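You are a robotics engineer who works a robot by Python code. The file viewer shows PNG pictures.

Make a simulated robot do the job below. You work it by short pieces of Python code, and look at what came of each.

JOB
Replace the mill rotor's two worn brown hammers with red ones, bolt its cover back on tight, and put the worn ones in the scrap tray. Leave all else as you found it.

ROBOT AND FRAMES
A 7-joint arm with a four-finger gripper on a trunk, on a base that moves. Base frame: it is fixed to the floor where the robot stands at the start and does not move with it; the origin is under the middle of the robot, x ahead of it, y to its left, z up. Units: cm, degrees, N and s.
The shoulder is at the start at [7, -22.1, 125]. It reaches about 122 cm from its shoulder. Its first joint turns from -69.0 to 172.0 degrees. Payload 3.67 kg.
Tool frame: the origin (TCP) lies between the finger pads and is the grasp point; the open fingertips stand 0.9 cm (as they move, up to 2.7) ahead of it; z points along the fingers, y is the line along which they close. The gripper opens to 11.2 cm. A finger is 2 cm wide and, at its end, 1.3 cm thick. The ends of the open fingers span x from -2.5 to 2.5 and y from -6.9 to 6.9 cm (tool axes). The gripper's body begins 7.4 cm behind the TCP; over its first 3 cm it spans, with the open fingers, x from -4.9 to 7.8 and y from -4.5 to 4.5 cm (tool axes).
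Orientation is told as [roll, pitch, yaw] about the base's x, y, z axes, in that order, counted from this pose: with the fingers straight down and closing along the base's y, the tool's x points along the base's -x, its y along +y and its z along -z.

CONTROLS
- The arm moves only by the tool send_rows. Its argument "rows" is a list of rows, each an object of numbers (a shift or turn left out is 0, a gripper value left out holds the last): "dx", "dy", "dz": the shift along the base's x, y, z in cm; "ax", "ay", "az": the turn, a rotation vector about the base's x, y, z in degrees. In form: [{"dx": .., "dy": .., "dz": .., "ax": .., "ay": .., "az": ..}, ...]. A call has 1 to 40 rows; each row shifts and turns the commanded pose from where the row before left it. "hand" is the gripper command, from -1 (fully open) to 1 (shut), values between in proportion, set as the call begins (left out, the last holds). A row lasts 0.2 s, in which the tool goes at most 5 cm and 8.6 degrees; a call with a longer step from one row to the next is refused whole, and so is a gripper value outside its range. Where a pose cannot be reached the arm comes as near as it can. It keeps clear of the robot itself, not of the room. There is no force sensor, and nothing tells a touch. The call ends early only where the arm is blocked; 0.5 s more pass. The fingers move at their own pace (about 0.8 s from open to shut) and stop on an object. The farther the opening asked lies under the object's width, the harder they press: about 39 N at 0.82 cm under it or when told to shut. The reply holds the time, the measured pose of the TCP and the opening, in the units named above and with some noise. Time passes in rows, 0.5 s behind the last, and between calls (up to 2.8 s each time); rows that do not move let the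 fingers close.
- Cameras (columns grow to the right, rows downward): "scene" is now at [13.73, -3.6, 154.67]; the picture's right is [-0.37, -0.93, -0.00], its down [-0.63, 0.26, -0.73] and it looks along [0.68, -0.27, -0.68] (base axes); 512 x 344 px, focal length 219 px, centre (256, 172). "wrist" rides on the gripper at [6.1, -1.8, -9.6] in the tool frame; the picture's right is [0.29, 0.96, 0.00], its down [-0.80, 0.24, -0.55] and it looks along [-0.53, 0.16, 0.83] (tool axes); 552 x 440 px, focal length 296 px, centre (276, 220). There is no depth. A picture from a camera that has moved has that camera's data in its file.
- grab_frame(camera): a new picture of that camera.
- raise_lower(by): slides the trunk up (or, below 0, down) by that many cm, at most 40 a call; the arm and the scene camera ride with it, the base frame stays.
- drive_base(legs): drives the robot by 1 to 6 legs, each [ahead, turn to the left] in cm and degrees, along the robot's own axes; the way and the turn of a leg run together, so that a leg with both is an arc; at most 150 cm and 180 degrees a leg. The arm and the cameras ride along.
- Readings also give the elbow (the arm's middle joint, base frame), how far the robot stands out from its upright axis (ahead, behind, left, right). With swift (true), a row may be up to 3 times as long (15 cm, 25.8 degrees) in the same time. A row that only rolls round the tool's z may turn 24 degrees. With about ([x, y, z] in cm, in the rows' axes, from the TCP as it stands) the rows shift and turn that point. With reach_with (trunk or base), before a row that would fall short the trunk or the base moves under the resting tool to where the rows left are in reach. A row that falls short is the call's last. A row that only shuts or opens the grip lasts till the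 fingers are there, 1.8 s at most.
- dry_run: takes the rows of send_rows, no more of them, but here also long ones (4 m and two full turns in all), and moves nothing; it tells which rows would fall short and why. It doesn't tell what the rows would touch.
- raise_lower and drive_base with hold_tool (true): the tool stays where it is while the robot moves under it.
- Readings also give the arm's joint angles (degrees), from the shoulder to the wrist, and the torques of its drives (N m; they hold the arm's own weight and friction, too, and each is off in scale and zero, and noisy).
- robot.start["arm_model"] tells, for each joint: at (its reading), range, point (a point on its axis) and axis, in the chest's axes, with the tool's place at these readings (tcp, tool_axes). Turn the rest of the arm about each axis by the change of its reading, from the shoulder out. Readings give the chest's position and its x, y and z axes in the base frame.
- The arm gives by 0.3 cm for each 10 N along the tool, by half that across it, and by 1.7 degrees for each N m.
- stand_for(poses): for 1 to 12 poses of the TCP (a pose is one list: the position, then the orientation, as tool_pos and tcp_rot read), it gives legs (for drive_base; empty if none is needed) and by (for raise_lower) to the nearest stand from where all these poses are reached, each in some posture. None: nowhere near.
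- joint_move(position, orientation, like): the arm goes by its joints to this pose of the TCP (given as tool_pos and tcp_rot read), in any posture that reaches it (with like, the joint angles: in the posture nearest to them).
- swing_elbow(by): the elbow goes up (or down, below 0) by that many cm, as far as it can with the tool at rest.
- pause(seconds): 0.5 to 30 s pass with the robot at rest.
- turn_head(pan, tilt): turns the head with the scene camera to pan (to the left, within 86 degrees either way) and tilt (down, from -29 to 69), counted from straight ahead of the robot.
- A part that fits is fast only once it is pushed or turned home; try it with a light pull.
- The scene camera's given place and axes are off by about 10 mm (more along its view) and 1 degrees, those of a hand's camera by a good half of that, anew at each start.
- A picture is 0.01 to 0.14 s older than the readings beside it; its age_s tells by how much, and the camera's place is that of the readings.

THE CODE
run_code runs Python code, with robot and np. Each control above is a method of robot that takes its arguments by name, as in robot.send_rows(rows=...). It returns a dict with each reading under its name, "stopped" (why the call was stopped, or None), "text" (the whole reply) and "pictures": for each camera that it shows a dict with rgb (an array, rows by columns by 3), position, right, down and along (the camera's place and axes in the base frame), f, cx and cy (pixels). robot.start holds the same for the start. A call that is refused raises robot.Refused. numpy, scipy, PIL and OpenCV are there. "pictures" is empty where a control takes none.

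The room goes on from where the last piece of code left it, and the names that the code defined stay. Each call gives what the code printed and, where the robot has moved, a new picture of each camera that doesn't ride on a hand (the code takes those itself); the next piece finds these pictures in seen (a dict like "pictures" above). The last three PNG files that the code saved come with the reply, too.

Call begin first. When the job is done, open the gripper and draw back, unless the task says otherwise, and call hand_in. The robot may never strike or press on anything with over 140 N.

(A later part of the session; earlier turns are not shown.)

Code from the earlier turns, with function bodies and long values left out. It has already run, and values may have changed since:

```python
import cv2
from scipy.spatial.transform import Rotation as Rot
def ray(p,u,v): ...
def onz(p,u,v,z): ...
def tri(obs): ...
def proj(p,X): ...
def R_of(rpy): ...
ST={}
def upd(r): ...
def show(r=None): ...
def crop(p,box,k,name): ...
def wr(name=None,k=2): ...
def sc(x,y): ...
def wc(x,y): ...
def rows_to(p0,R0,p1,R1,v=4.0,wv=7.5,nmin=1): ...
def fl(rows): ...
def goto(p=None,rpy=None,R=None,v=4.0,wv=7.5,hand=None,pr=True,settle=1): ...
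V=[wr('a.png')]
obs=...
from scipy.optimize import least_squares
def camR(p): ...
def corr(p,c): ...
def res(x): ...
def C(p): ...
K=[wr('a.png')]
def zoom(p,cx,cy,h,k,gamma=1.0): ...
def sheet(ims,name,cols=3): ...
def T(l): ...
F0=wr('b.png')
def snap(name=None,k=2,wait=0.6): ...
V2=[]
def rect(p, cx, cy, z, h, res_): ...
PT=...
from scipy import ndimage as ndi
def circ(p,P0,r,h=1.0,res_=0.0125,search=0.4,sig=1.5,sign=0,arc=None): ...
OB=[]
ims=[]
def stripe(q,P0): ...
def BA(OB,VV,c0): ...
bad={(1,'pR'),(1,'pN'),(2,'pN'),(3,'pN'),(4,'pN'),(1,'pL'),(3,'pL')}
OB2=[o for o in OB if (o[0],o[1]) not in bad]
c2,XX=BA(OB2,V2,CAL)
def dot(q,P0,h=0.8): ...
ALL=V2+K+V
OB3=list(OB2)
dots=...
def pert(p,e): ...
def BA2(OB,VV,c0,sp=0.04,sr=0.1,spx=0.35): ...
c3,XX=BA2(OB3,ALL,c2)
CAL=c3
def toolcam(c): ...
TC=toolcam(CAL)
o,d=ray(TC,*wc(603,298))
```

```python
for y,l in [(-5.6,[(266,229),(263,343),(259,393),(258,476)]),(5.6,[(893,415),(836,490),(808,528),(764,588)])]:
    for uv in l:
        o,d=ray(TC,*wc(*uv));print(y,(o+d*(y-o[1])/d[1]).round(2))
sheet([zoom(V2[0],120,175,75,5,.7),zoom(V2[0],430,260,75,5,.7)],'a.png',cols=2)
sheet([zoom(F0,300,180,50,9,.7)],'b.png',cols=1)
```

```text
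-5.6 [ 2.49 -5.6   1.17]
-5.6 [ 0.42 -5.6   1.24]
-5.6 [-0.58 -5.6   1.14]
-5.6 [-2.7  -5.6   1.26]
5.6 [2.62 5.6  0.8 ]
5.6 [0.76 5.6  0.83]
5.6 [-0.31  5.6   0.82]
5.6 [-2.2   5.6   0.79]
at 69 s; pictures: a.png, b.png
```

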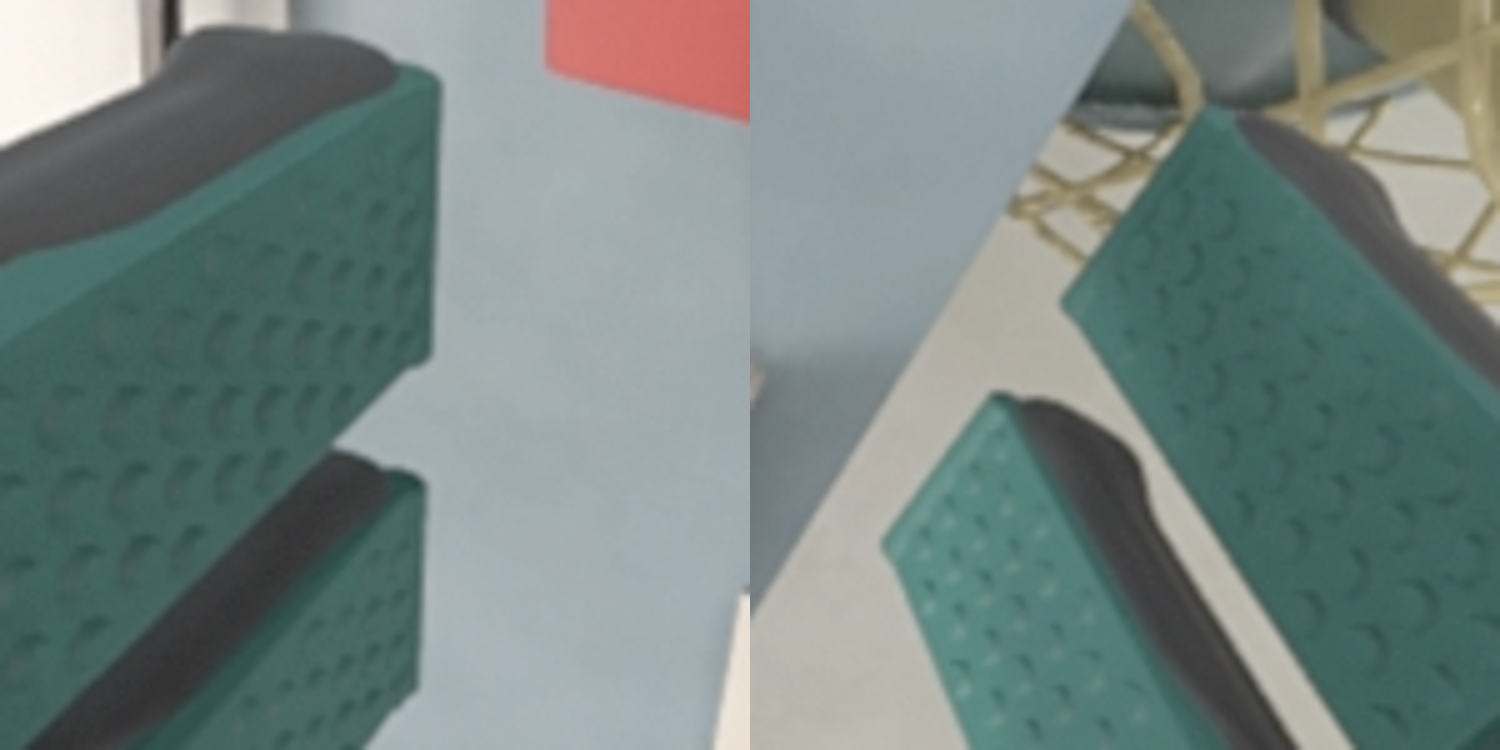

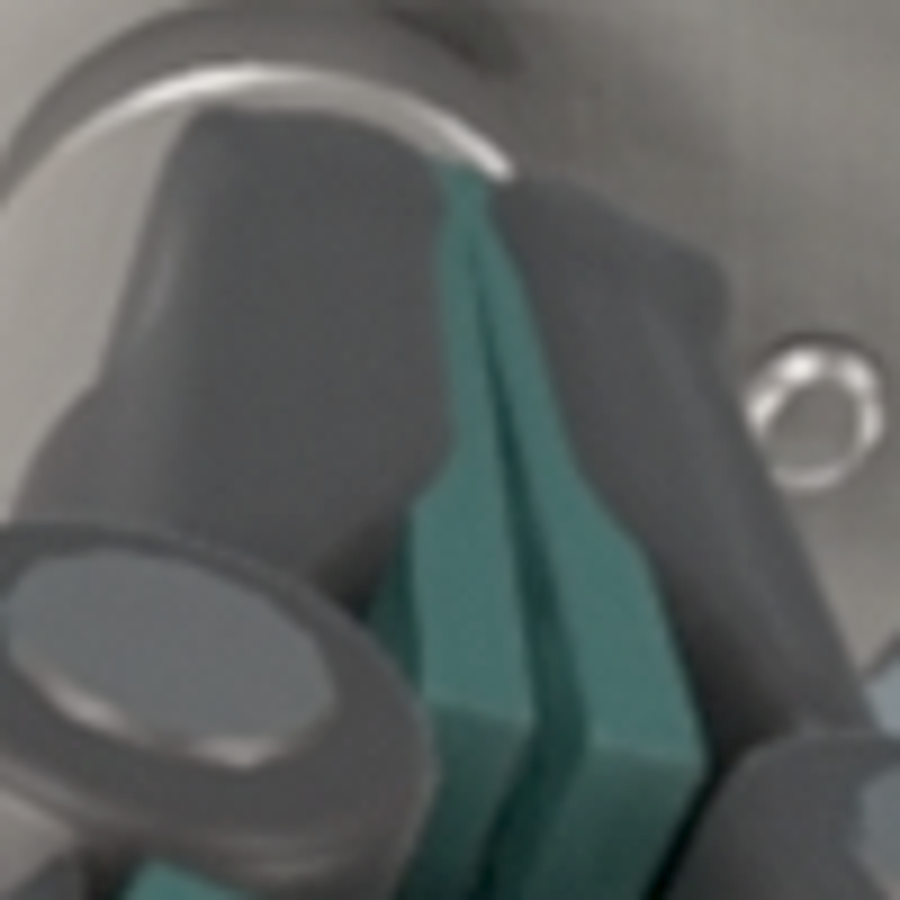

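```python
FY=0.13
B=np.array([84.67,-18.09])
def ring(c,r,z,n=90):
    t=np.linspace(0,2*np.pi,n);return np.c_[c[0]+r*np.cos(t),c[1]+r*np.sin(t),np.full(n,z)]
def overlay(p,curves,cen,h,k,gamma=.7,raw=False):
    q=p if raw else C(p);c=proj(q,cen);x0,y0=int(c[0]-h),int(c[1]-h)
    im=zoom(p,x0+h,y0+h,h,k,gamma).copy()
    cols=[(255,0,0),(0,255,0),(0,120,255),(255,255,0),(255,0,255),(0,255,255)]
    for j,cv in enumerate(curves):
        uv=np.array([proj(q,X) for X in cv]);uv=(uv-[x0,y0]+0.5)*k-0.5
        cv2.polylines(im,[np.round(uv*16).astype(np.int32)],False,cols[j%6],1,cv2.LINE_AA,4)
    return im
cur=[ring(B,0.65,93.82),ring(B,0.65,93.02),ring(B,1.75,93.02),ring(B,1.75,91.7),ring(B,5.15,91.7)]
sheet([overlay(V2[i],cur,[*B,92.5],50,5) for i in (1,4,5,7)]+[overlay(K[2],cur,[*B,92.5],50,5),overlay(V[6],cur,[*B,92.5],50,5)],'a.png',cols=3)
```

```text
at 69 s; pictures: a.png
```

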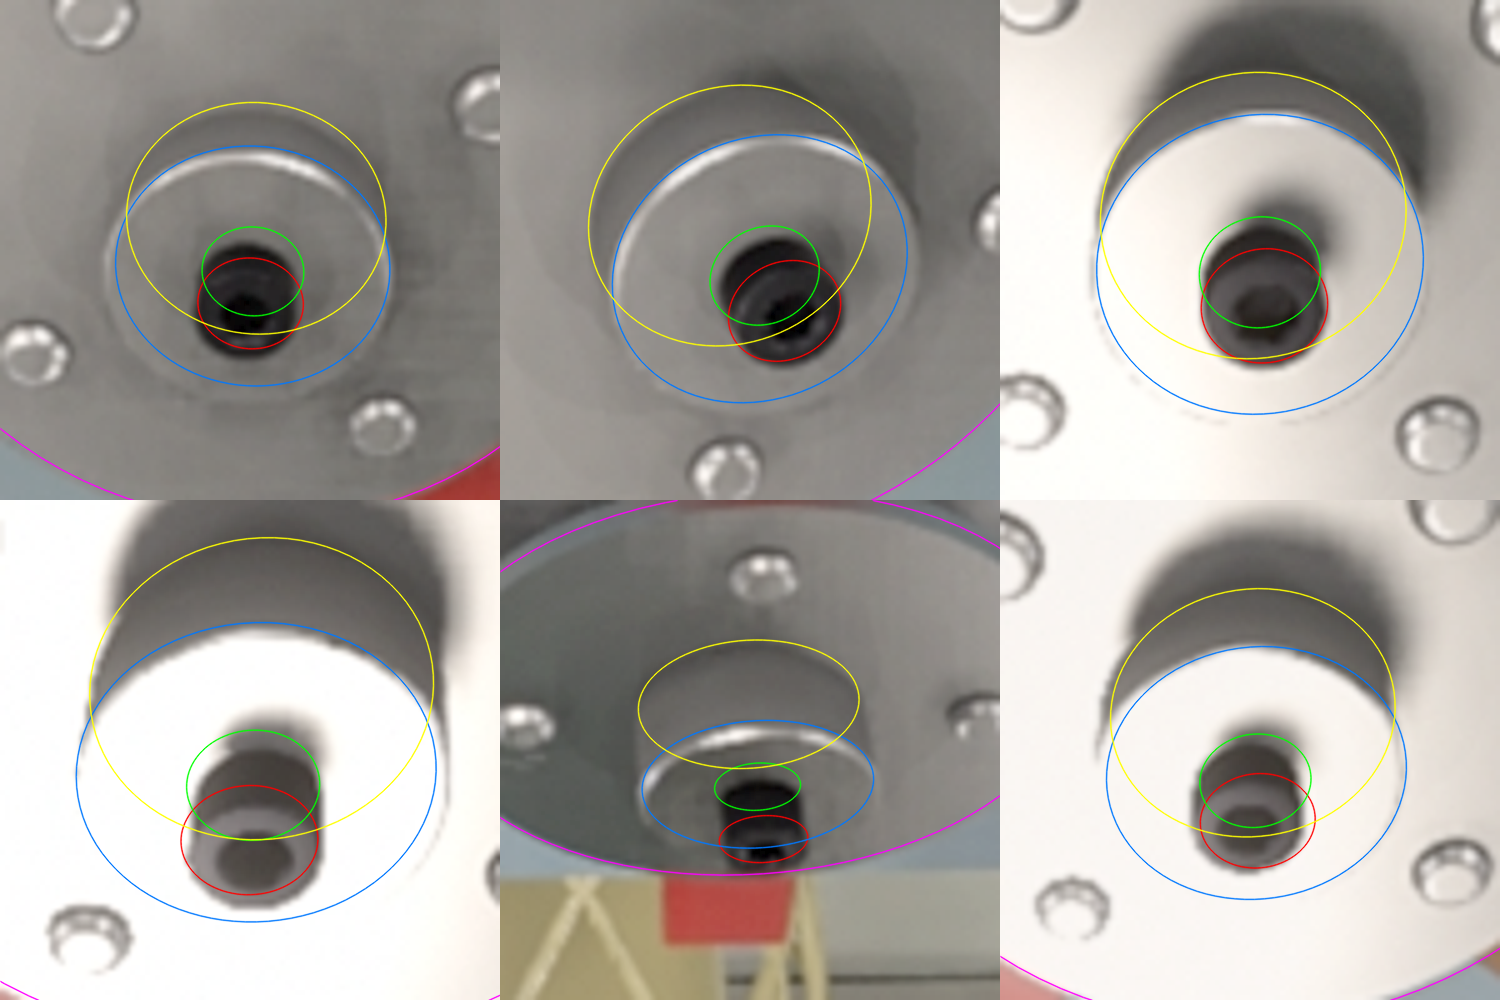

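```python
cur=[ring(B,0.65,94.03),ring(B,0.65,93.23),ring(B,1.8,93.2),ring(B,1.8,91.75),ring(B,5.1,91.75)]
sheet([overlay(V2[i],cur,[*B,92.5],50,5) for i in (1,4,5,7)]+[overlay(K[2],cur,[*B,92.5],50,5),overlay(V[6],cur,[*B,92.5],50,5)],'a.png',cols=3)
def norm(im,lo=2,hi=60):
    g=im.astype(float).mean(2);n=g.shape[0];yy,xx=np.mgrid[:n,:n];m=np.hypot(yy-n/2,xx-n/2)<n*0.3
    a,b=np.percentile(g[m],[1,97]);return np.dstack([np.clip((g-a)/(b-a)*220,0,255)]*3).astype(np.uint8)
sheet([norm(rect(C(p),*B,94.0,0.9,0.0075)[0]) for p in V2+V],'b.png',cols=6)
```

```text
at 69 s; pictures: a.png, b.png
```

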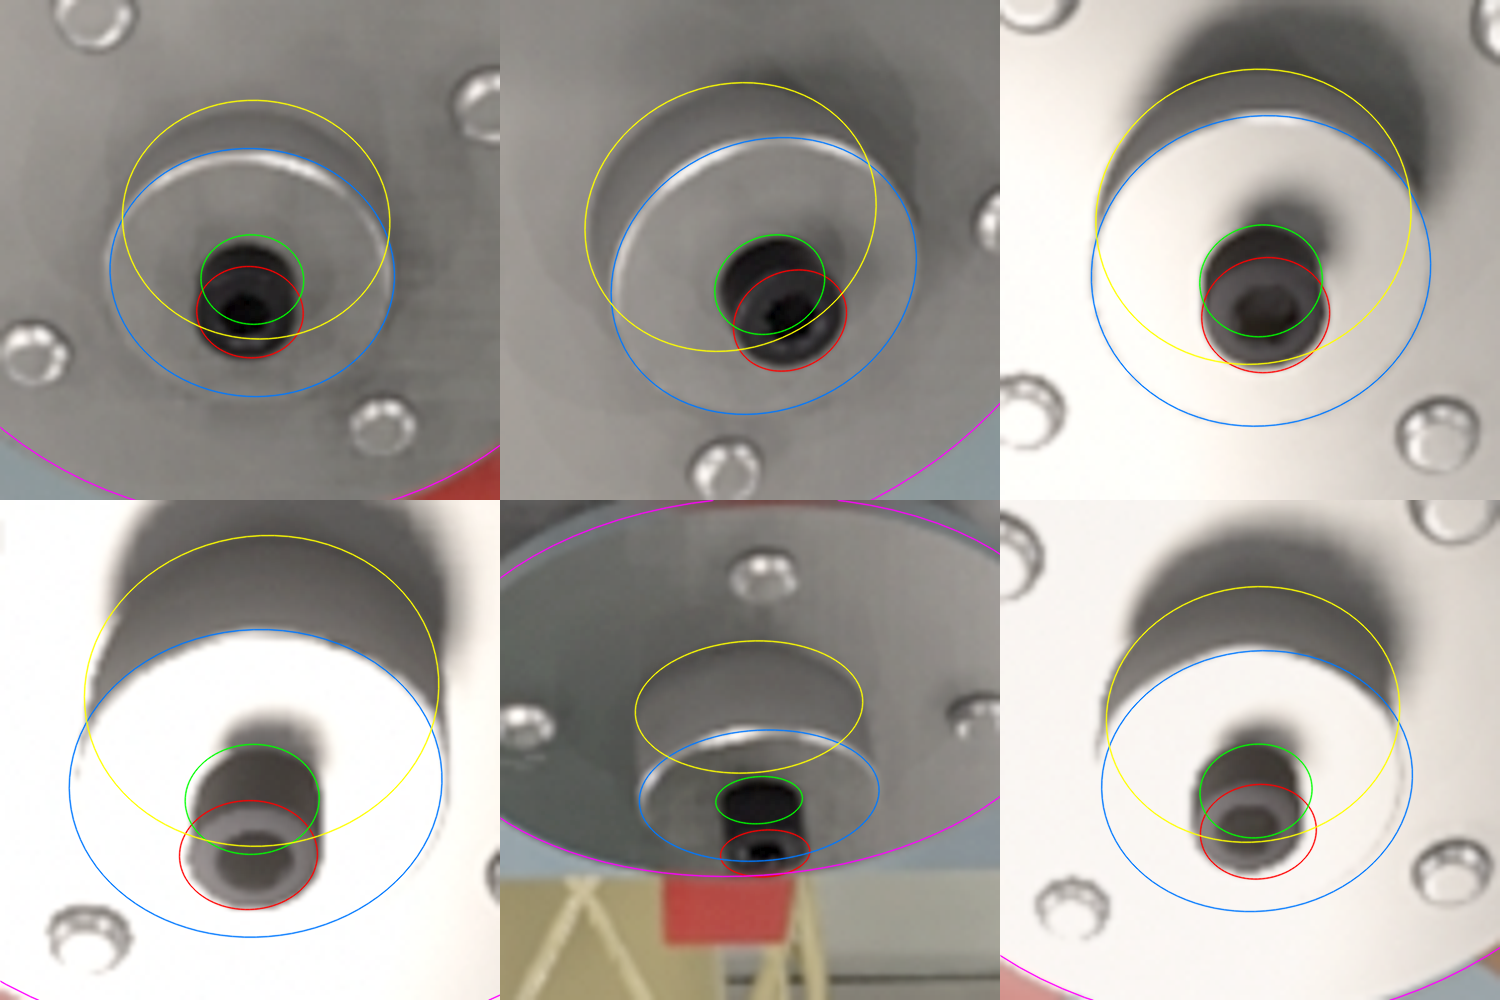

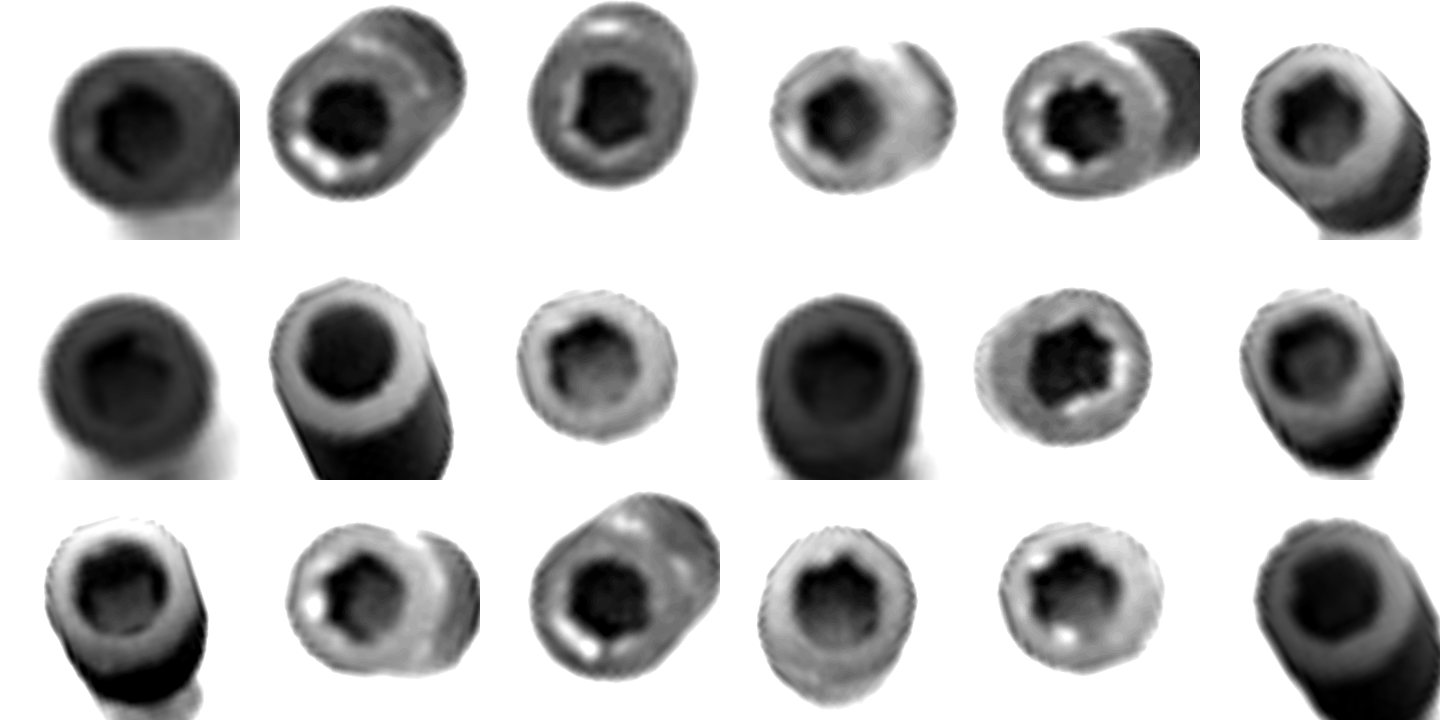

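```python
def hexphase(p,cen,z,ret=False):
    im,X,Y=rect(C(p),cen[0],cen[1],z,0.9,0.01)
    g=np.log(im.astype(float).mean(2)+5);g=ndi.gaussian_filter(g,1.5)
    n=g.shape[0];c=(n-1)/2;th=np.linspace(0,2*np.pi,96,endpoint=False)
    def samp(ci,cj,r): return ndi.map_coordinates(g,[ci-r/0.01*np.cos(th),cj-r/0.01*np.sin(th)],order=1)
    best=max((np.median(samp(c+i,c+j,0.44)-samp(c+i,c+j,0.25))+ (samp(c+i,c+j,0.44)-samp(c+i,c+j,0.25)).mean()-3*samp(c+i,c+j,0.47).std(),i,j) for i in range(-20,21,1) for j in range(-20,21,1))
    ci,cj=c+best[1],c+best[2]
    h=sum((-samp(ci,cj,r)*np.exp(6j*th)).mean() for r in np.arange(0.29,0.40,0.02))
    return h,np.array([cen[0]-best[1]*0.01,cen[1]-best[2]*0.01])
hs=[]
for p in V2+V:
    h,c=hexphase(p,B,94.0);hs.append(h);print(round(np.degrees(np.angle(h))/6,1),round(abs(h),3),c.round(2))
print('vertex angle',np.degrees(np.angle(sum(hs)))/6)
```

```text
3.7 0.286 [ 84.58 -18.22]
-11.9 0.102 [ 84.67 -18.  ]
-11.9 0.146 [ 84.78 -18.18]
7.3 0.17 [ 84.68 -18.15]
-4.4 0.174 [ 84.66 -18.12]
-2.4 0.252 [ 84.66 -18.09]
9.6 0.051 [ 84.55 -18.13]
-11.8 0.086 [ 84.7  -18.01]
6.9 0.205 [ 84.67 -18.03]
-4.7 0.11 [ 84.57 -18.07]
-12.7 0.231 [ 84.64 -18.03]
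1.4 0.054 [ 84.7  -18.05]
7.1 0.071 [ 84.78 -18.11]
4.0 0.325 [ 84.7  -18.12]
-7.9 0.32 [ 84.67 -18.17]
-9.4 0.327 [ 84.66 -18.07]
8.8 0.276 [ 84.72 -18.05]
-3.4 0.106 [ 84.72 -18.21]
vertex angle -1.9052904534916664
at 69 s; pictures: none, as the robot has not moved
```

```python
def closeview(P,yaw,h=0.0,off=(4.3,-1.5),pitch=0):
    R=R_of([0,0,yaw]);t=np.array(P,float)-R@np.array([off[0],off[1],h])
    goto(t,R=R,pr=False);return snap()
goto([86,-19,100],[0,0,-40],pr=False)
H=[closeview([*B,94.0],y,0.0) for y in (-40,-5,30,65,100,135)]
show()
sheet([norm(rect(C(p),*B,94.0,0.9,0.005)[0]) for p in H],'b.png',cols=3)
hs=[]
for p in H:
    h,c=hexphase(p,B,94.0);hs.append(h);print(round(np.degrees(np.angle(h))/6,1),round(abs(h),3),c.round(2))
print('vertex angle',np.degrees(np.angle(sum(hs)))/6)
```

```text
t 82.5 pos [80.56, -16.33, 94.0] rot [0.1, 0.2, 135.1] w 11.2 stop None 
  q [139.9, 13.2, 6.1, 130.5, -57.1, -17.0, -82.7] tq [34.24, -6.8, 2.44, -5.45, 0.14, 0.24, -0.15]
-12.4 0.466 [ 84.58 -18.02]
-6.6 0.327 [ 84.65 -18.07]
-7.3 0.484 [ 84.6  -18.12]
-2.3 0.172 [ 84.63 -18.06]
-3.3 0.229 [ 84.7  -18.11]
-9.1 0.216 [ 84.78 -18.22]
vertex angle -7.712720782609061
at 82 s; pictures: scene, b.png
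```

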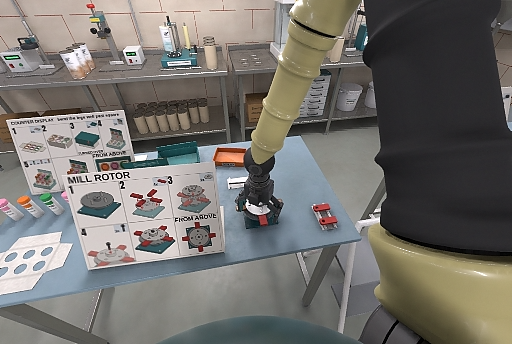

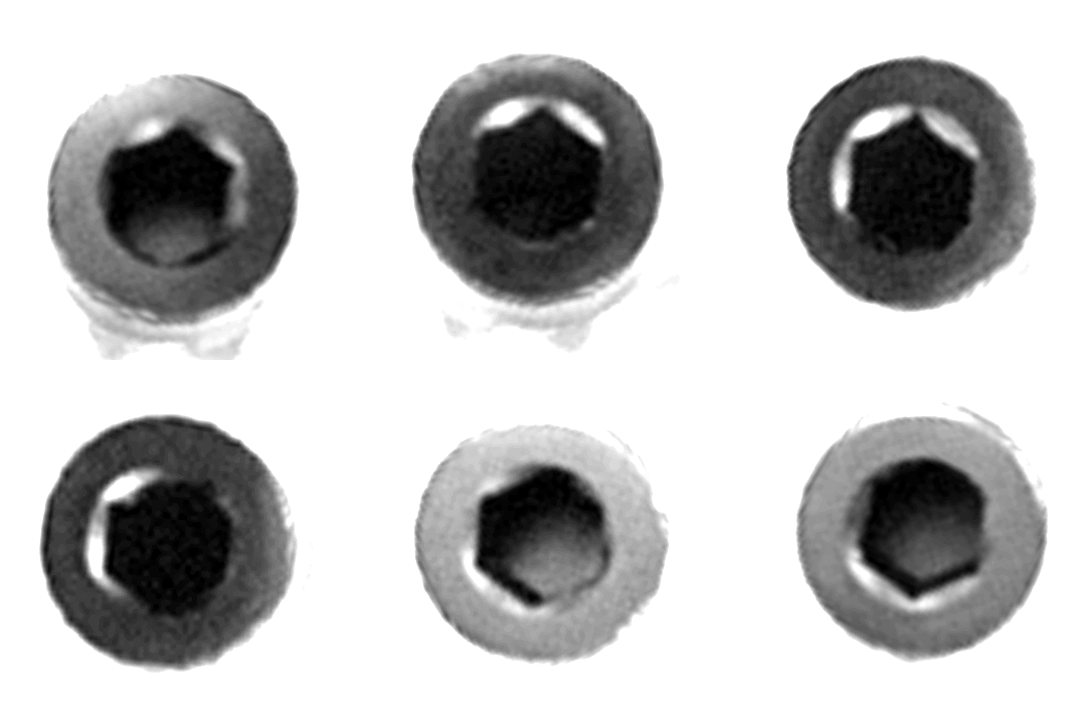

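```python
def hand_for(wd): return float(np.clip(1-wd/5.6,-1,1))
def grip(h,n=1):
    r=upd(robot.send_rows(rows=[dict(dx=0)]*n,hand=h));return r
def fine(p,R,tol=0.04,atol=0.25,it=4,pr=True):
    for i in range(it):
        e=np.array(p,float)-ST['pos'];rv=Rot.from_matrix(R@R_of(ST['rpy']).T).as_rotvec(degrees=True)
        if np.linalg.norm(e)<tol and np.linalg.norm(rv)<atol: break
        goto(p,R=R,pr=False,settle=2)
    if pr: show()
def over(P,yaw,z,x=0):
    R=R_of([0,0,yaw]);return np.array([P[0],P[1],z])-R@np.array([x,FY,0]),R
goto(ST['pos']+[0,0,6],pr=False)
p,R=over(B,60,100);goto(p,R=R,hand=hand_for(3.0))
p,R=over(B,60,96.07);goto(p,R=R,v=2,pr=False);fine(p,R)
G0=snap('a.png')
grip(1,3);show()
G1=snap('b.png')
```

```text
t 86.2 pos [84.94, -18.09, 99.93] rot [0.2, 0.1, 60.2] w 3.03 stop None 
  q [145.8, 8.8, 1.5, 125.7, -22.2, -21.8, -42.9] tq [34.41, -6.44, 1.63, -8.39, 0.14, 0.31, -0.29]
t 89.8 pos [84.74, -18.19, 96.16] rot [0.3, 0.3, 60.3] w 3.06 stop None 
  q [141.3, 7.9, 1.0, 124.9, -22.8, -18.1, -42.3] tq [27.89, -5.3, 2.7, -8.38, 0.42, 2.05, -0.12]
t 92.0 pos [84.76, -18.16, 96.01] rot [0.1, 0.2, 59.8] w 0.73 stop None 
  q [141.3, 7.7, 0.8, 125.2, -22.7, -17.4, -42.1] tq [29.64, -6.35, 2.16, -9.66, 0.26, 2.37, -0.18]
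at 93 s; pictures: scene, a.png, b.png
```

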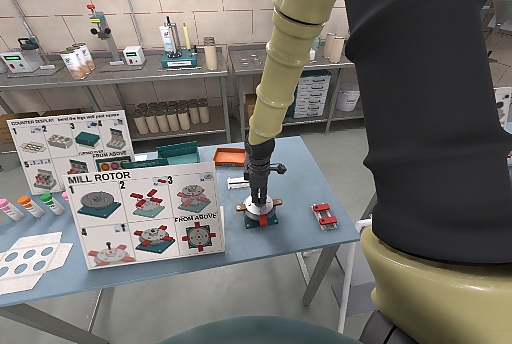

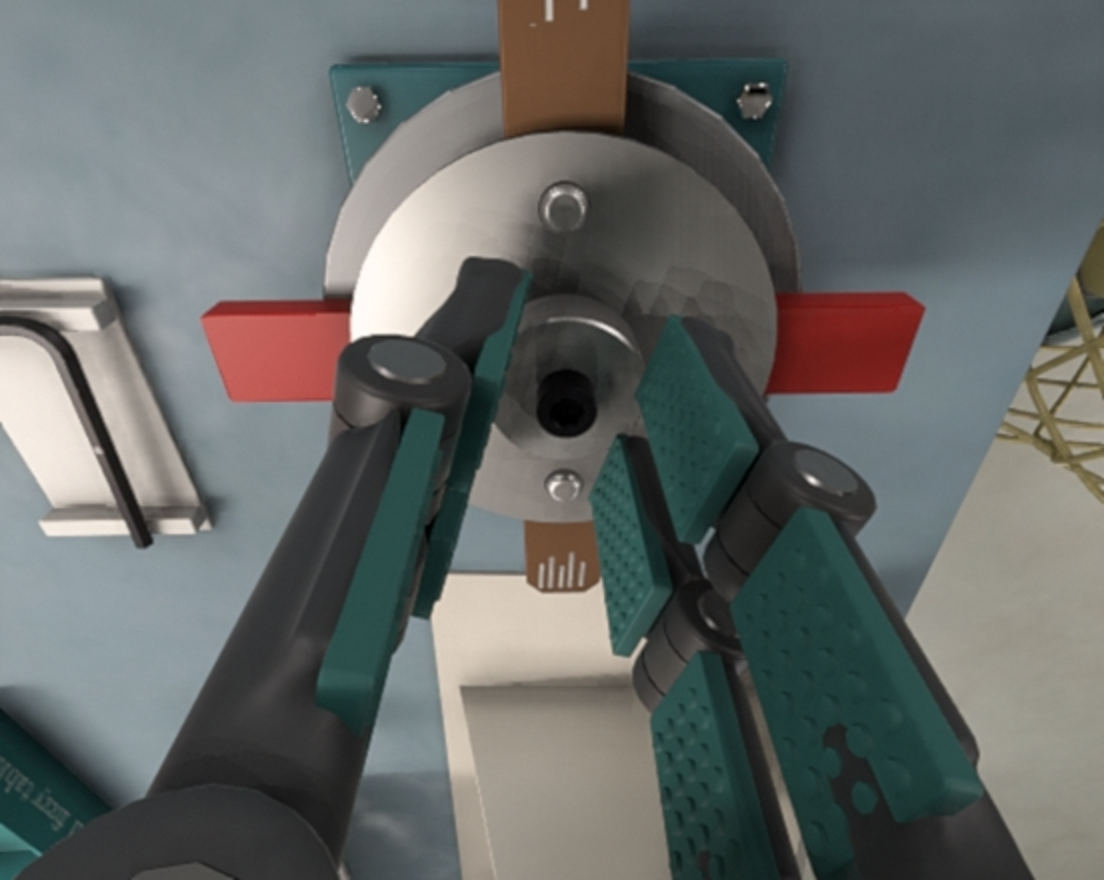

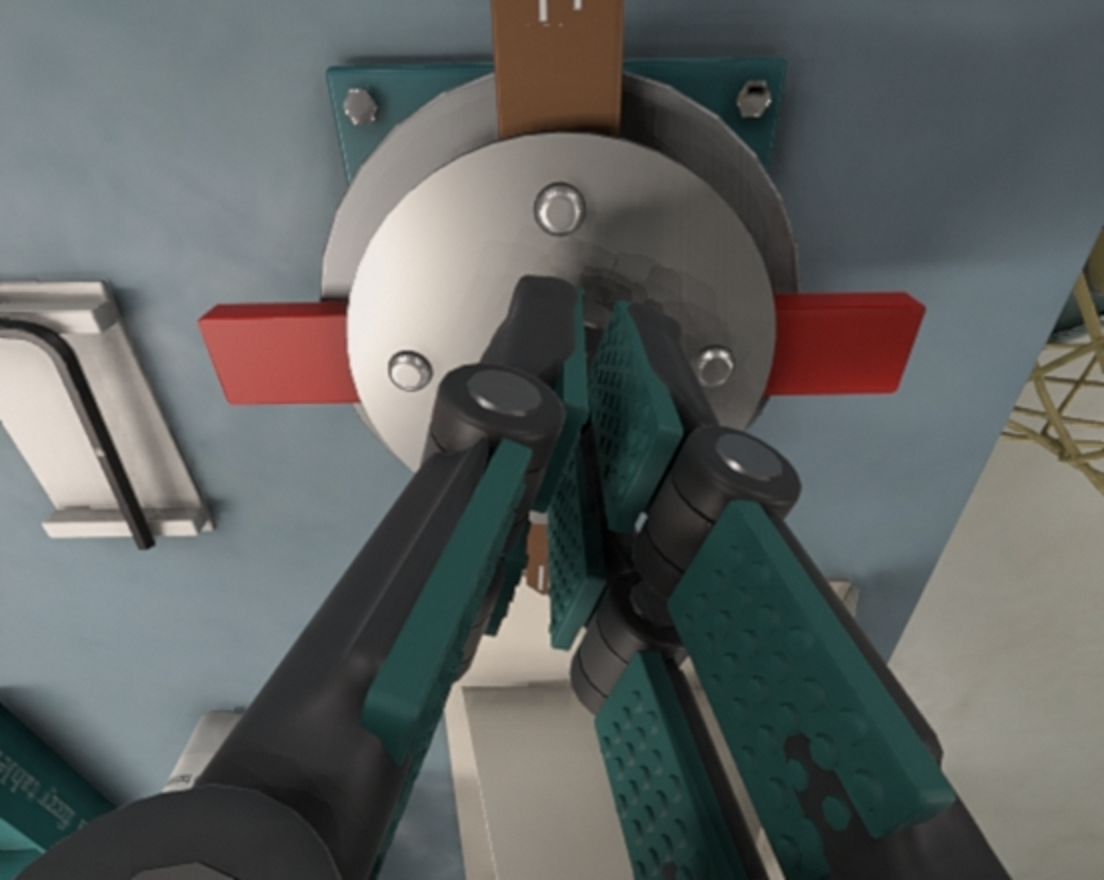

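```python
AM=robot.start['arm_model']
def jac(r):
    q=np.array(r['joint angles'])-np.array(AM['at'])
    Rr=np.eye(3);t=np.zeros(3);pts=[];axs=[]
    for i in range(7):
        a=np.array(AM['axis'][i]);a=a/np.linalg.norm(a);p=np.array(AM['point'][i])
        pts.append(Rr@p+t);axs.append(Rr@a)
        Ri=Rot.from_rotvec(a*q[i],degrees=True).as_matrix()
        t=t+Rr@(p-Ri@p);Rr=Rr@Ri
    tcp=Rr@np.array(AM['tcp'])+t
    Cx=np.array(r['chest axes']).T
    J=np.array([np.r_[Cx@np.cross(a,(tcp-p)/100),Cx@a] for p,a in zip(pts,axs)])
    return J,Cx@tcp+np.array(r['chest position'])
def tq(n=3):
    T_=[]
    for _ in range(n): T_.append(upd(robot.pause(seconds=0.5))['joint torques'])
    return np.mean(T_,0)
SIG=np.array([1.0,1.0,0.7,0.6,0.1,0.1,0.07])
def force(t,t0,at=None):
    # external force (N) acting at point 'at' (default TCP)
    J,_=jac(ST['r']);d=np.zeros(3) if at is None else (np.array(at)-ST['pos'])/100
    A=J[:,:3]+np.cross(J[:,3:],d)
    return np.linalg.lstsq(A/SIG[:,None],-(np.array(t)-t0)/SIG,rcond=None)[0].round(1)
t1=tq()
grip(hand_for(2.4),2);show()
upd(robot.send_rows(rows=[dict(dz=0.35),dict(dz=0.35),dict(dx=0)]));show()
t0=tq();print(t0,t1,force(t1,t0,ST['pos']-[0,0,2.8]),jac(ST['r'])[1]);show()
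```

```text
t 94.9 pos [84.87, -18.31, 96.15] rot [0.0, 0.3, 59.8] w 2.31 stop None 
  q [141.3, 7.7, 0.8, 124.9, -22.6, -17.7, -42.1] tq [26.63, -6.55, 3.36, -5.08, 0.46, 1.13, -0.2]
t 95.6 pos [85.09, -18.2, 96.17] rot [0.1, 0.3, 59.8] w 2.39 stop None 
  q [141.5, 7.7, 0.9, 125.0, -22.6, -17.8, -42.1] tq [34.6, -5.56, 1.13, -7.01, 0.33, 0.36, -0.18]
[35.40666667 -5.37        0.73666667 -7.26333333  0.17333333  0.18666667
 -0.16333333] [29.76       -5.61333333  3.32333333 -9.91        0.30333333  2.31666667
 -0.23333333] [-7.6 -4.4 15. ] [ 84.99177757 -18.15876983  96.21743655]
t 97.1 pos [85.08, -18.21, 96.16] rot [0.1, 0.2, 59.8] w 2.39 stop None 
  q [141.5, 7.8, 0.9, 125.0, -22.6, -17.7, -42.1] tq [35.69, -5.21, 0.89, -7.41, 0.09, 0.13, -0.17]
at 97 s; pictures: scene
```

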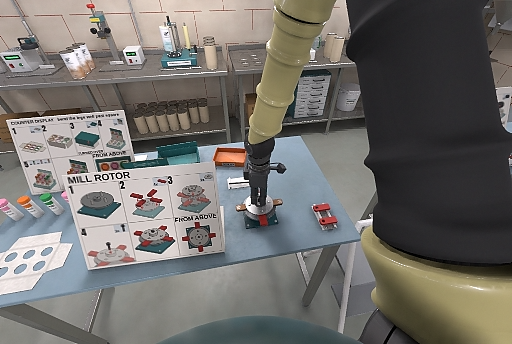

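```python
CMD={}
def sync(): CMD['p']=ST['pos'].copy();CMD['R']=R_of(ST['rpy'])
def send(rows,hand=None,**kw):
    rows=fl(rows)
    if hand is not None: kw['hand']=float(hand)
    while rows:
        r=upd(robot.send_rows(rows=rows[:40],**kw));rows=rows[40:]
        if r['stopped']:
            print('STOPPED',r['stopped']);break
    return r
def mv(p=None,R=None,v=4.0,wv=7.5,hand=None,settle=1,nmin=1):
    p=CMD['p'] if p is None else np.array(p,float);R=CMD['R'] if R is None else R
    r=send(rows_to(CMD['p'],CMD['R'],p,R,v,wv,nmin)+[dict(dx=0)]*settle,hand)
    CMD['p']=p.copy();CMD['R']=R.copy();return r
def rel(d,**kw): return mv(CMD['p']+np.array(d,float),**kw)
def go(p,R=None,it=2,tol=0.05,atol=0.25,**kw):
    # free space only
    R=CMD['R'] if R is None else R;p=np.array(p,float)
    sync();mv(p,R,**kw)
    for i in range(it):
        e=p-ST['pos'];rv=Rot.from_matrix(R@R_of(ST['rpy']).T).as_rotvec(degrees=True)
        if np.linalg.norm(e)<tol and np.linalg.norm(rv)<atol: break
        if np.linalg.norm(e)>0.8 or np.linalg.norm(rv)>3: print('FAR OFF',e.round(2),rv.round(1));sync();break
        sync();mv(p,R,settle=2)
def Rz(a): return Rot.from_euler('z',a,degrees=True).as_matrix()
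def arc(c,a,dz=0,step=6,settle=1,hand=None):
    # turn the commanded pose about the vertical through c
    rad=np.linalg.norm(CMD['p'][:2]-c[:2]);n=int(np.ceil(abs(a)/step));rows=[];c3=np.array([c[0],c[1],0]);p=CMD['p'].copy()
    for i in range(1,n+1):
        q=c3+Rz(a*i/n)@(CMD['p']-c3)+[0,0,dz*i/n];d=q-p;p=q
        rows.append(dict(dx=d[0],dy=d[1],dz=d[2],az=a/n))
    r=send(rows+[dict(dx=0)]*settle,hand);CMD['p']=p;CMD['R']=Rz(a)@CMD['R'];return r
sync();rel([0,0,0.8])
p,R=over(B,60,96.9);go(p,R);show()
rel([0,0,-0.6]);show();t0=tq(2)
grip(1,3);show()
for i in range(5):
    arc(B,5,settle=2);show()
```

```text
t 100.1 pos [84.76, -18.24, 96.9] rot [0.2, -0.3, 59.9] w 2.39 stop None 
  q [142.4, 8.5, 1.0, 125.5, -22.7, -18.0, -42.3] tq [35.17, -5.62, 1.24, -7.47, 0.26, 0.27, -0.16]
t 100.8 pos [84.83, -18.2, 96.18] rot [0.2, -0.3, 59.9] w 2.39 stop None 
  q [141.6, 8.3, 0.9, 125.3, -22.8, -17.4, -42.2] tq [36.65, -6.61, 0.94, -7.06, 0.19, 0.31, -0.15]
t 102.8 pos [84.69, -18.28, 96.28] rot [0.4, -0.4, 59.9] w 0.38 stop None 
  q [141.7, 8.4, 0.9, 125.3, -22.7, -17.7, -42.3] tq [36.03, -5.76, 0.75, -9.74, 0.15, 1.22, -0.1]
t 103.5 pos [84.69, -18.27, 96.28] rot [0.4, -0.2, 64.7] w 0.37 stop None 
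  q [141.7, 8.9, 1.3, 125.3, -25.0, -18.0, -44.9] tq [35.61, -6.73, 2.58, -9.65, 0.1, 1.1, -0.24]
t 104.2 pos [84.69, -18.26, 96.29] rot [0.4, -0.1, 69.7] w 0.37 stop None 
  q [141.7, 9.4, 1.7, 125.3, -27.3, -18.4, -47.7] tq [34.84, -6.51, 2.41, -9.65, 0.07, 0.96, -0.26]
t 104.9 pos [84.69, -18.27, 96.29] rot [0.5, -0.3, 74.6] w 0.37 stop None 
  q [141.6, 10.4, 2.2, 125.3, -29.6, -18.8, -50.7] tq [36.23, -6.17, 1.88, -10.71, -0.09, 1.71, -0.29]
t 105.6 pos [84.69, -18.27, 96.29] rot [0.4, -0.2, 79.6] w 0.37 stop None 
  q [141.6, 10.9, 2.6, 125.3, -31.9, -19.2, -53.6] tq [34.02, -5.41, 3.07, -9.55, 0.02, 0.92, -0.31]
t 106.3 pos [84.68, -18.26, 96.29] rot [0.1, -0.2, 84.5] w 0.37 stop None 
  q [141.6, 11.5, 3.0, 125.4, -34.2, -19.4, -56.5] tq [35.54, -7.71, 3.18, -8.48, 0.06, 1.33, -0.18]
at 106 s; pictures: scene
```

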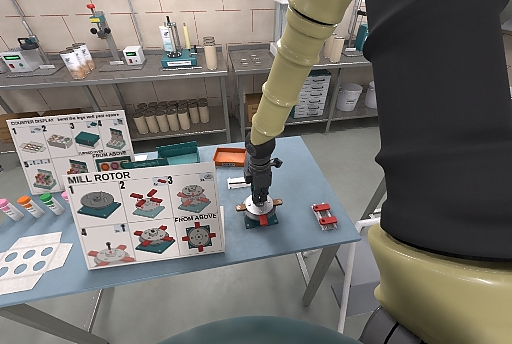

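```python
grip(hand_for(2.4),2);rel([0,0,3]);grip(-1)
H2=[closeview([*B,94.0],y,0.0) for y in (65,30,-5)];sync()
sheet([norm(rect(C(p),*B,94.0,0.9,0.005)[0]) for p in H2],'b.png',cols=3)
for p in H2:
    h,c=hexphase(p,B,94.0);print(round(np.degrees(np.angle(h))/6,1),round(abs(h),3),c.round(2))
```

```text
22.7 0.34 [ 84.5  -18.23]
10.0 0.153 [ 84.63 -18.14]
23.2 0.172 [ 84.52 -18.09]
at 115 s; pictures: scene, b.png
```

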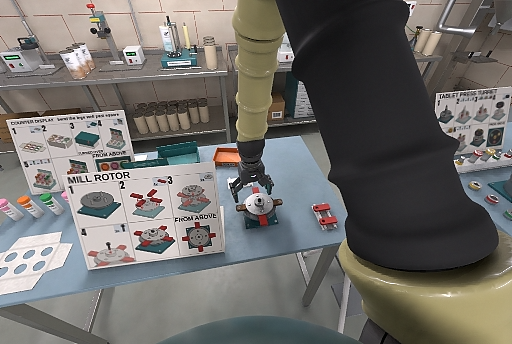

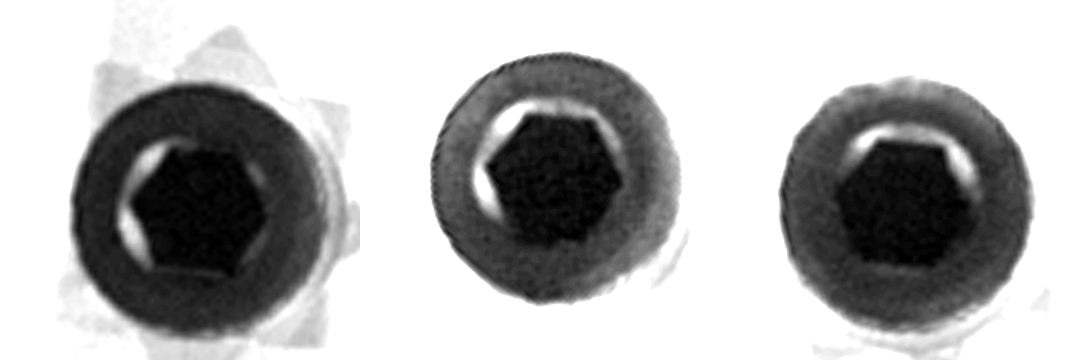

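```python
B=np.array([84.62,-18.12])
def brief(tag=''):
    r=ST['r'];print(tag,'pos',r['tool_pos'],'rot',r['tcp_rot'],'w',r['grip_width'],'cmdz',round(CMD['p'][2],2),'tq',r['joint torques'],'q7',r['joint angles'][6])
rel([0,0,5])
p,R=over(B,-50,99);go(p,R,hand=hand_for(2.4),it=0)
p,R=over(B,-50,96.9);go(p,R);rel([0,0,-0.55]);brief('open')
grip(1,2);brief('shut')
for i in range(4):
    arc(B,55,dz=0.02,step=8);brief()
grip(hand_for(2.4),2);brief('open')
G2=snap('a.png')
```

```text
open pos [84.53, -18.27, 96.27] rot [0.0, -0.1, -50.0] w 2.39 cmdz 96.35 tq [35.87, -1.03, -3.61, -6.82, 0.18, 0.27, -0.14] q7 20.2
shut pos [84.66, -18.22, 96.35] rot [0.0, -0.1, -49.9] w 0.38 cmdz 96.35 tq [34.79, -0.77, -4.14, -5.19, 0.01, -0.15, -0.14] q7 20.1
 pos [84.67, -18.23, 96.36] rot [0.0, -0.1, 5.0] w 0.37 cmdz 96.37 tq [36.19, -3.6, -4.24, -8.72, -0.19, 0.48, -0.13] q7 -10.7
 pos [84.68, -18.23, 96.38] rot [0.2, -0.1, 60.0] w 0.37 cmdz 96.39 tq [35.31, -6.22, 0.49, -9.13, -0.04, 0.55, -0.07] q7 -41.4
 pos [84.68, -18.22, 96.4] rot [0.1, -0.3, 115.0] w 0.37 cmdz 96.41 tq [35.75, -9.35, 4.13, -9.67, -0.14, 0.81, 0.01] q7 -76.0
 pos [84.71, -18.09, 96.48] rot [0.2, -0.2, 170.1] w 0.37 cmdz 96.43 tq [34.96, -12.82, 8.75, -7.51, 0.15, 0.88, -0.1] q7 -116.9
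open pos [84.8, -18.04, 96.42] rot [0.1, -0.2, 170.1] w 2.39 cmdz 96.43 tq [35.63, -11.45, 7.51, -6.03, 0.25, 0.38, -0.05] q7 -116.9
at 130 s; pictures: scene, a.png
```

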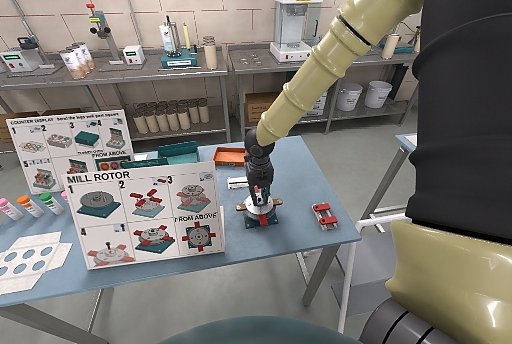

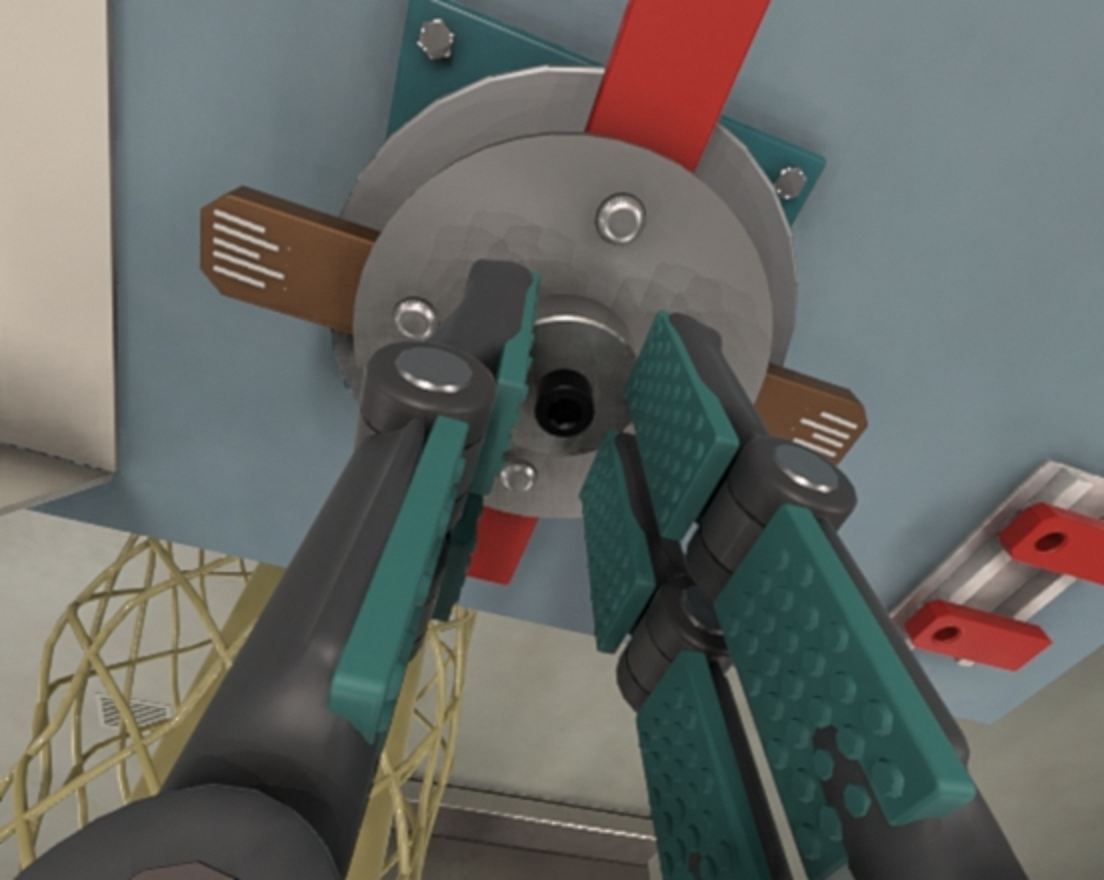

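```python
A=[];b=[]
for p in V2+K+H+H2:
    Rt=R_of(p['rpy']);d=np.array(p['position'])-p['tcp']
    A.append(np.c_[Rt,np.eye(3)]);b.append(d)
    print((Rt.T@d).round(2),(Rt.T@p['along']).round(3),p['rpy'])
A=np.vstack(A);b=np.concatenate(b);x=np.linalg.lstsq(A,b,rcond=None)[0];print(x.round(2),np.std(A@x-b))
```

```text
[ 6.06 -1.79 -9.33] [-0.53   0.161  0.833] [-0.1 -0.1 75.2]
[ 6.   -1.88 -9.45] [-0.535  0.158  0.83 ] [  0.    0.2 120. ]
[ 5.95 -1.82 -9.32] [-0.53   0.16   0.833] [ -0.2   0.2 165. ]
[ 5.76 -1.75 -9.34] [-0.531  0.16   0.832] [-24.6  -0.2 100.1]
[ 5.94 -1.81 -9.45] [-0.531  0.163  0.832] [24.5 -0.2 69.9]
[ 6.01 -1.72 -9.41] [-0.529  0.16   0.833] [ 0.5  0.1 20. ]
[ 6.25 -1.75 -9.49] [-0.53   0.16   0.833] [-0.1  0.   0. ]
[ 6.17 -1.68 -9.54] [-0.534  0.161  0.83 ] [  0.2 -24.7   0. ]
[ 6.   -1.69 -9.46] [-0.53   0.159  0.833] [-0.6 29.8 -0.1]
[ 6.19 -1.81 -9.4 ] [-0.533  0.158  0.831] [  0.5  -0.1 -29.9]
[ 6.22 -1.8  -9.25] [-0.53   0.161  0.832] [ -0.4   0.1 -69.9]
[ 5.96 -1.53 -9.37] [-0.53   0.158  0.833] [ 0.2 10.   0. ]
[ 6.06 -1.74 -9.38] [-0.531  0.159  0.832] [-0.2 -0.2 75.2]
[ 5.94 -2.01 -9.29] [-0.53   0.159  0.833] [  0.3   0.2 149.7]
[ 6.2  -1.72 -9.43] [-0.53   0.159  0.833] [ -0.1   0.1 -39.9]
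[ 6.07 -1.63 -9.34] [-0.529  0.159  0.834] [ 0.  -0.4 -5.1]
[ 6.1  -1.71 -9.31] [-0.533  0.157  0.832] [ 0.2  0.2 29.9]
[ 5.9 -1.7 -9.3] [-0.531  0.158  0.833] [-0.1 -0.1 65.2]
[ 6.02 -1.89 -9.41] [-0.53   0.16   0.833] [-0.2  0.1 99.9]
[ 6.01 -1.92 -9.36] [-0.531  0.159  0.833] [1.000e-01 2.000e-01 1.351e+02]
[ 6.22 -1.64 -9.36] [-0.531  0.16   0.832] [ 0.   0.  65.2]
[ 5.99 -1.8  -9.36] [-0.53   0.161  0.833] [ 0.  -0.2 30.2]
[ 6.19 -1.81 -9.49] [-0.53   0.159  0.833] [ 0.   0.1 -5.1]
[ 6.09 -1.82 -9.61 -0.03  0.12 -0.23] 0.07631414538817656
at 130 s; pictures: none, as the robot has not moved
```

```python
BIAS=np.array([-0.03,0.12,-0.23]);FY=0.0
def upd(r):
    ST['r']=r; ST['pos']=np.array(r['tool_pos'],float)+BIAS; ST['rpy']=np.array(r['tcp_rot'],float); ST['w']=r['grip_width']
    return r
upd(ST['r']);CMD['p']=CMD['p']+BIAS
def brief(tag=''):
    r=ST['r'];print(tag,'pos',ST['pos'].round(2),'rot',r['tcp_rot'],'w',r['grip_width'],'cmd',CMD['p'].round(2),'tq',r['joint torques'],'q7',r['joint angles'][6])
n0=dict(position=np.array([6.09,-1.82,-9.61]),f=296.4,cx=276.,cy=220.)
for k in('right','down','along'): n0[k]=np.mean([R_of(p['rpy']).T@p[k] for p in V2+K+H+H2],0)
TC=corr(n0,CAL);print(TC)
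B=np.array([84.65,-18.11])
def boltz(p):
    return sheet([overlay(p,[ring(B,0.65,94.03),ring(B,0.65,93.23),ring(B,1.8,93.2)],[*B,93.5],40,9,.5)],'a.png',cols=1)
p,R=over(B,-50,96.25);go(p+[0,0,0.2],R,it=1,wv=8.5);rel([0,0,-0.2]);brief('open')
grip(1,2);brief('shut')
for i in range(4):
    arc(B,55,dz=0.02,step=8);brief()
t0=tq(2)
rel([0,0,0.25],settle=2);brief('pull');print(force(tq(2),t0))
```

```text
{'position': array([ 6.24972863, -2.16513635, -8.67082684]), 'f': 296.4, 'cx': 276.0, 'cy': 220.0, 'right': array([ 0.29855399,  0.95438993, -0.00231701]), 'down': array([-0.78756258,  0.24499401, -0.56544064]), 'along': array([-0.5390832 ,  0.17063936,  0.82478574])}
FAR OFF [-0.01  0.02  0.13] [ 0.1 -0.1 73.2]
open pos [ 84.62 -18.08  96.14] rot [-0.1, -0.1, -123.2] w 2.39 cmd [ 84.66 -18.13  96.12] tq [32.43, -11.36, 15.46, -1.67, 0.14, 0.22, -0.08] q7 -172.3
shut pos [ 84.63 -18.03  96.19] rot [-0.2, -0.1, -123.2] w 0.4 cmd [ 84.66 -18.13  96.12] tq [31.89, -11.35, 14.68, -3.74, -0.09, 0.32, -0.16] q7 -172.3
 pos [ 84.68 -18.08  96.1 ] rot [-0.3, 0.0, -122.8] w 0.4 cmd [ 84.67 -18.11  96.14] tq [31.48, -11.32, 15.52, 0.05, 0.69, 1.04, -0.14] q7 -172.5
 pos [ 84.68 -18.07  96.1 ] rot [-0.3, 0.0, -122.8] w 0.33 cmd [ 84.67 -18.09  96.16] tq [32.15, -11.5, 15.0, -0.79, 0.62, 0.44, -0.18] q7 -172.6
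 pos [ 84.68 -18.07  96.1 ] rot [-0.3, 0.0, -122.8] w 0.33 cmd [ 84.65 -18.09  96.18] tq [31.8, -10.53, 14.86, 0.21, 0.79, 0.51, -0.19] q7 -172.6
 pos [ 84.68 -18.07  96.1 ] rot [-0.3, 0.0, -122.8] w 0.33 cmd [ 84.63 -18.1   96.2 ] tq [32.18, -10.22, 15.2, -0.56, 0.5, 0.8, -0.11] q7 -172.5
pull pos [ 84.68 -18.07  96.1 ] rot [-0.3, 0.0, -122.8] w 0.33 cmd [ 84.63 -18.1   96.45] tq [33.93, -11.52, 17.42, -0.66, 0.86, 0.47, -0.21] q7 -172.5
[ 1.8  1.1 -7.1]
at 139 s; pictures: scene
```

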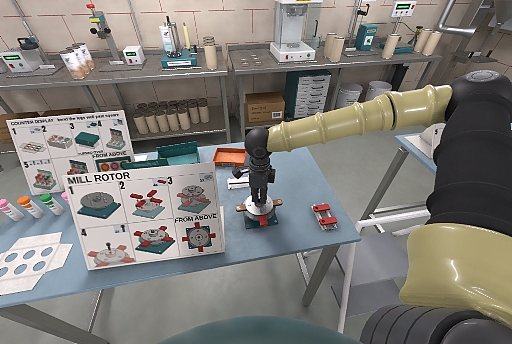

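```python
rel([0,0,-0.25]);grip(hand_for(2.4),2);brief('open');sync()
rel([0,0,1.5]);brief()
arc(B,-140,step=8);brief();print(ST['r']['joint angles'],ST['r']['elbow'])
arc(B,-147,step=8);brief();print(ST['r']['joint angles'],ST['r']['elbow'])
G2=snap();boltz(G2)
```

```text
open pos [ 84.61 -18.04  96.03] rot [-0.3, 0.0, -122.7] w 2.41 cmd [ 84.63 -18.1   96.2 ] tq [33.05, -9.94, 15.16, -1.71, 0.14, 0.27, -0.17] q7 -172.5
 pos [ 84.56 -18.06  97.55] rot [-0.3, -0.1, -122.7] w 2.41 cmd [ 84.61 -18.04  97.53] tq [32.36, -8.94, 15.62, -1.23, 0.3, 0.16, -0.09] q7 -172.8
 pos [ 84.72 -18.08  97.52] rot [0.1, -0.3, 97.1] w 2.41 cmd [ 84.73 -18.14  97.53] tq [32.75, -9.35, 16.19, -2.17, 0.22, 0.19, -0.19] q7 -33.1
[107.0, 59.8, 63.4, 125.5, -89.7, -75.3, -33.1] [61.27, -58.35, 131.91]
 pos [ 84.44 -18.15  97.55] rot [-0.2, -0.1, -49.9] w 2.41 cmd [ 84.57 -18.13  97.53] tq [32.26, -7.69, 15.65, -1.41, 0.11, 0.1, -0.23] q7 114.4
[106.4, 59.8, 63.7, 125.8, -90.3, -75.7, 114.4] [61.02, -58.34, 131.79]
at 150 s; pictures: scene, a.png
```

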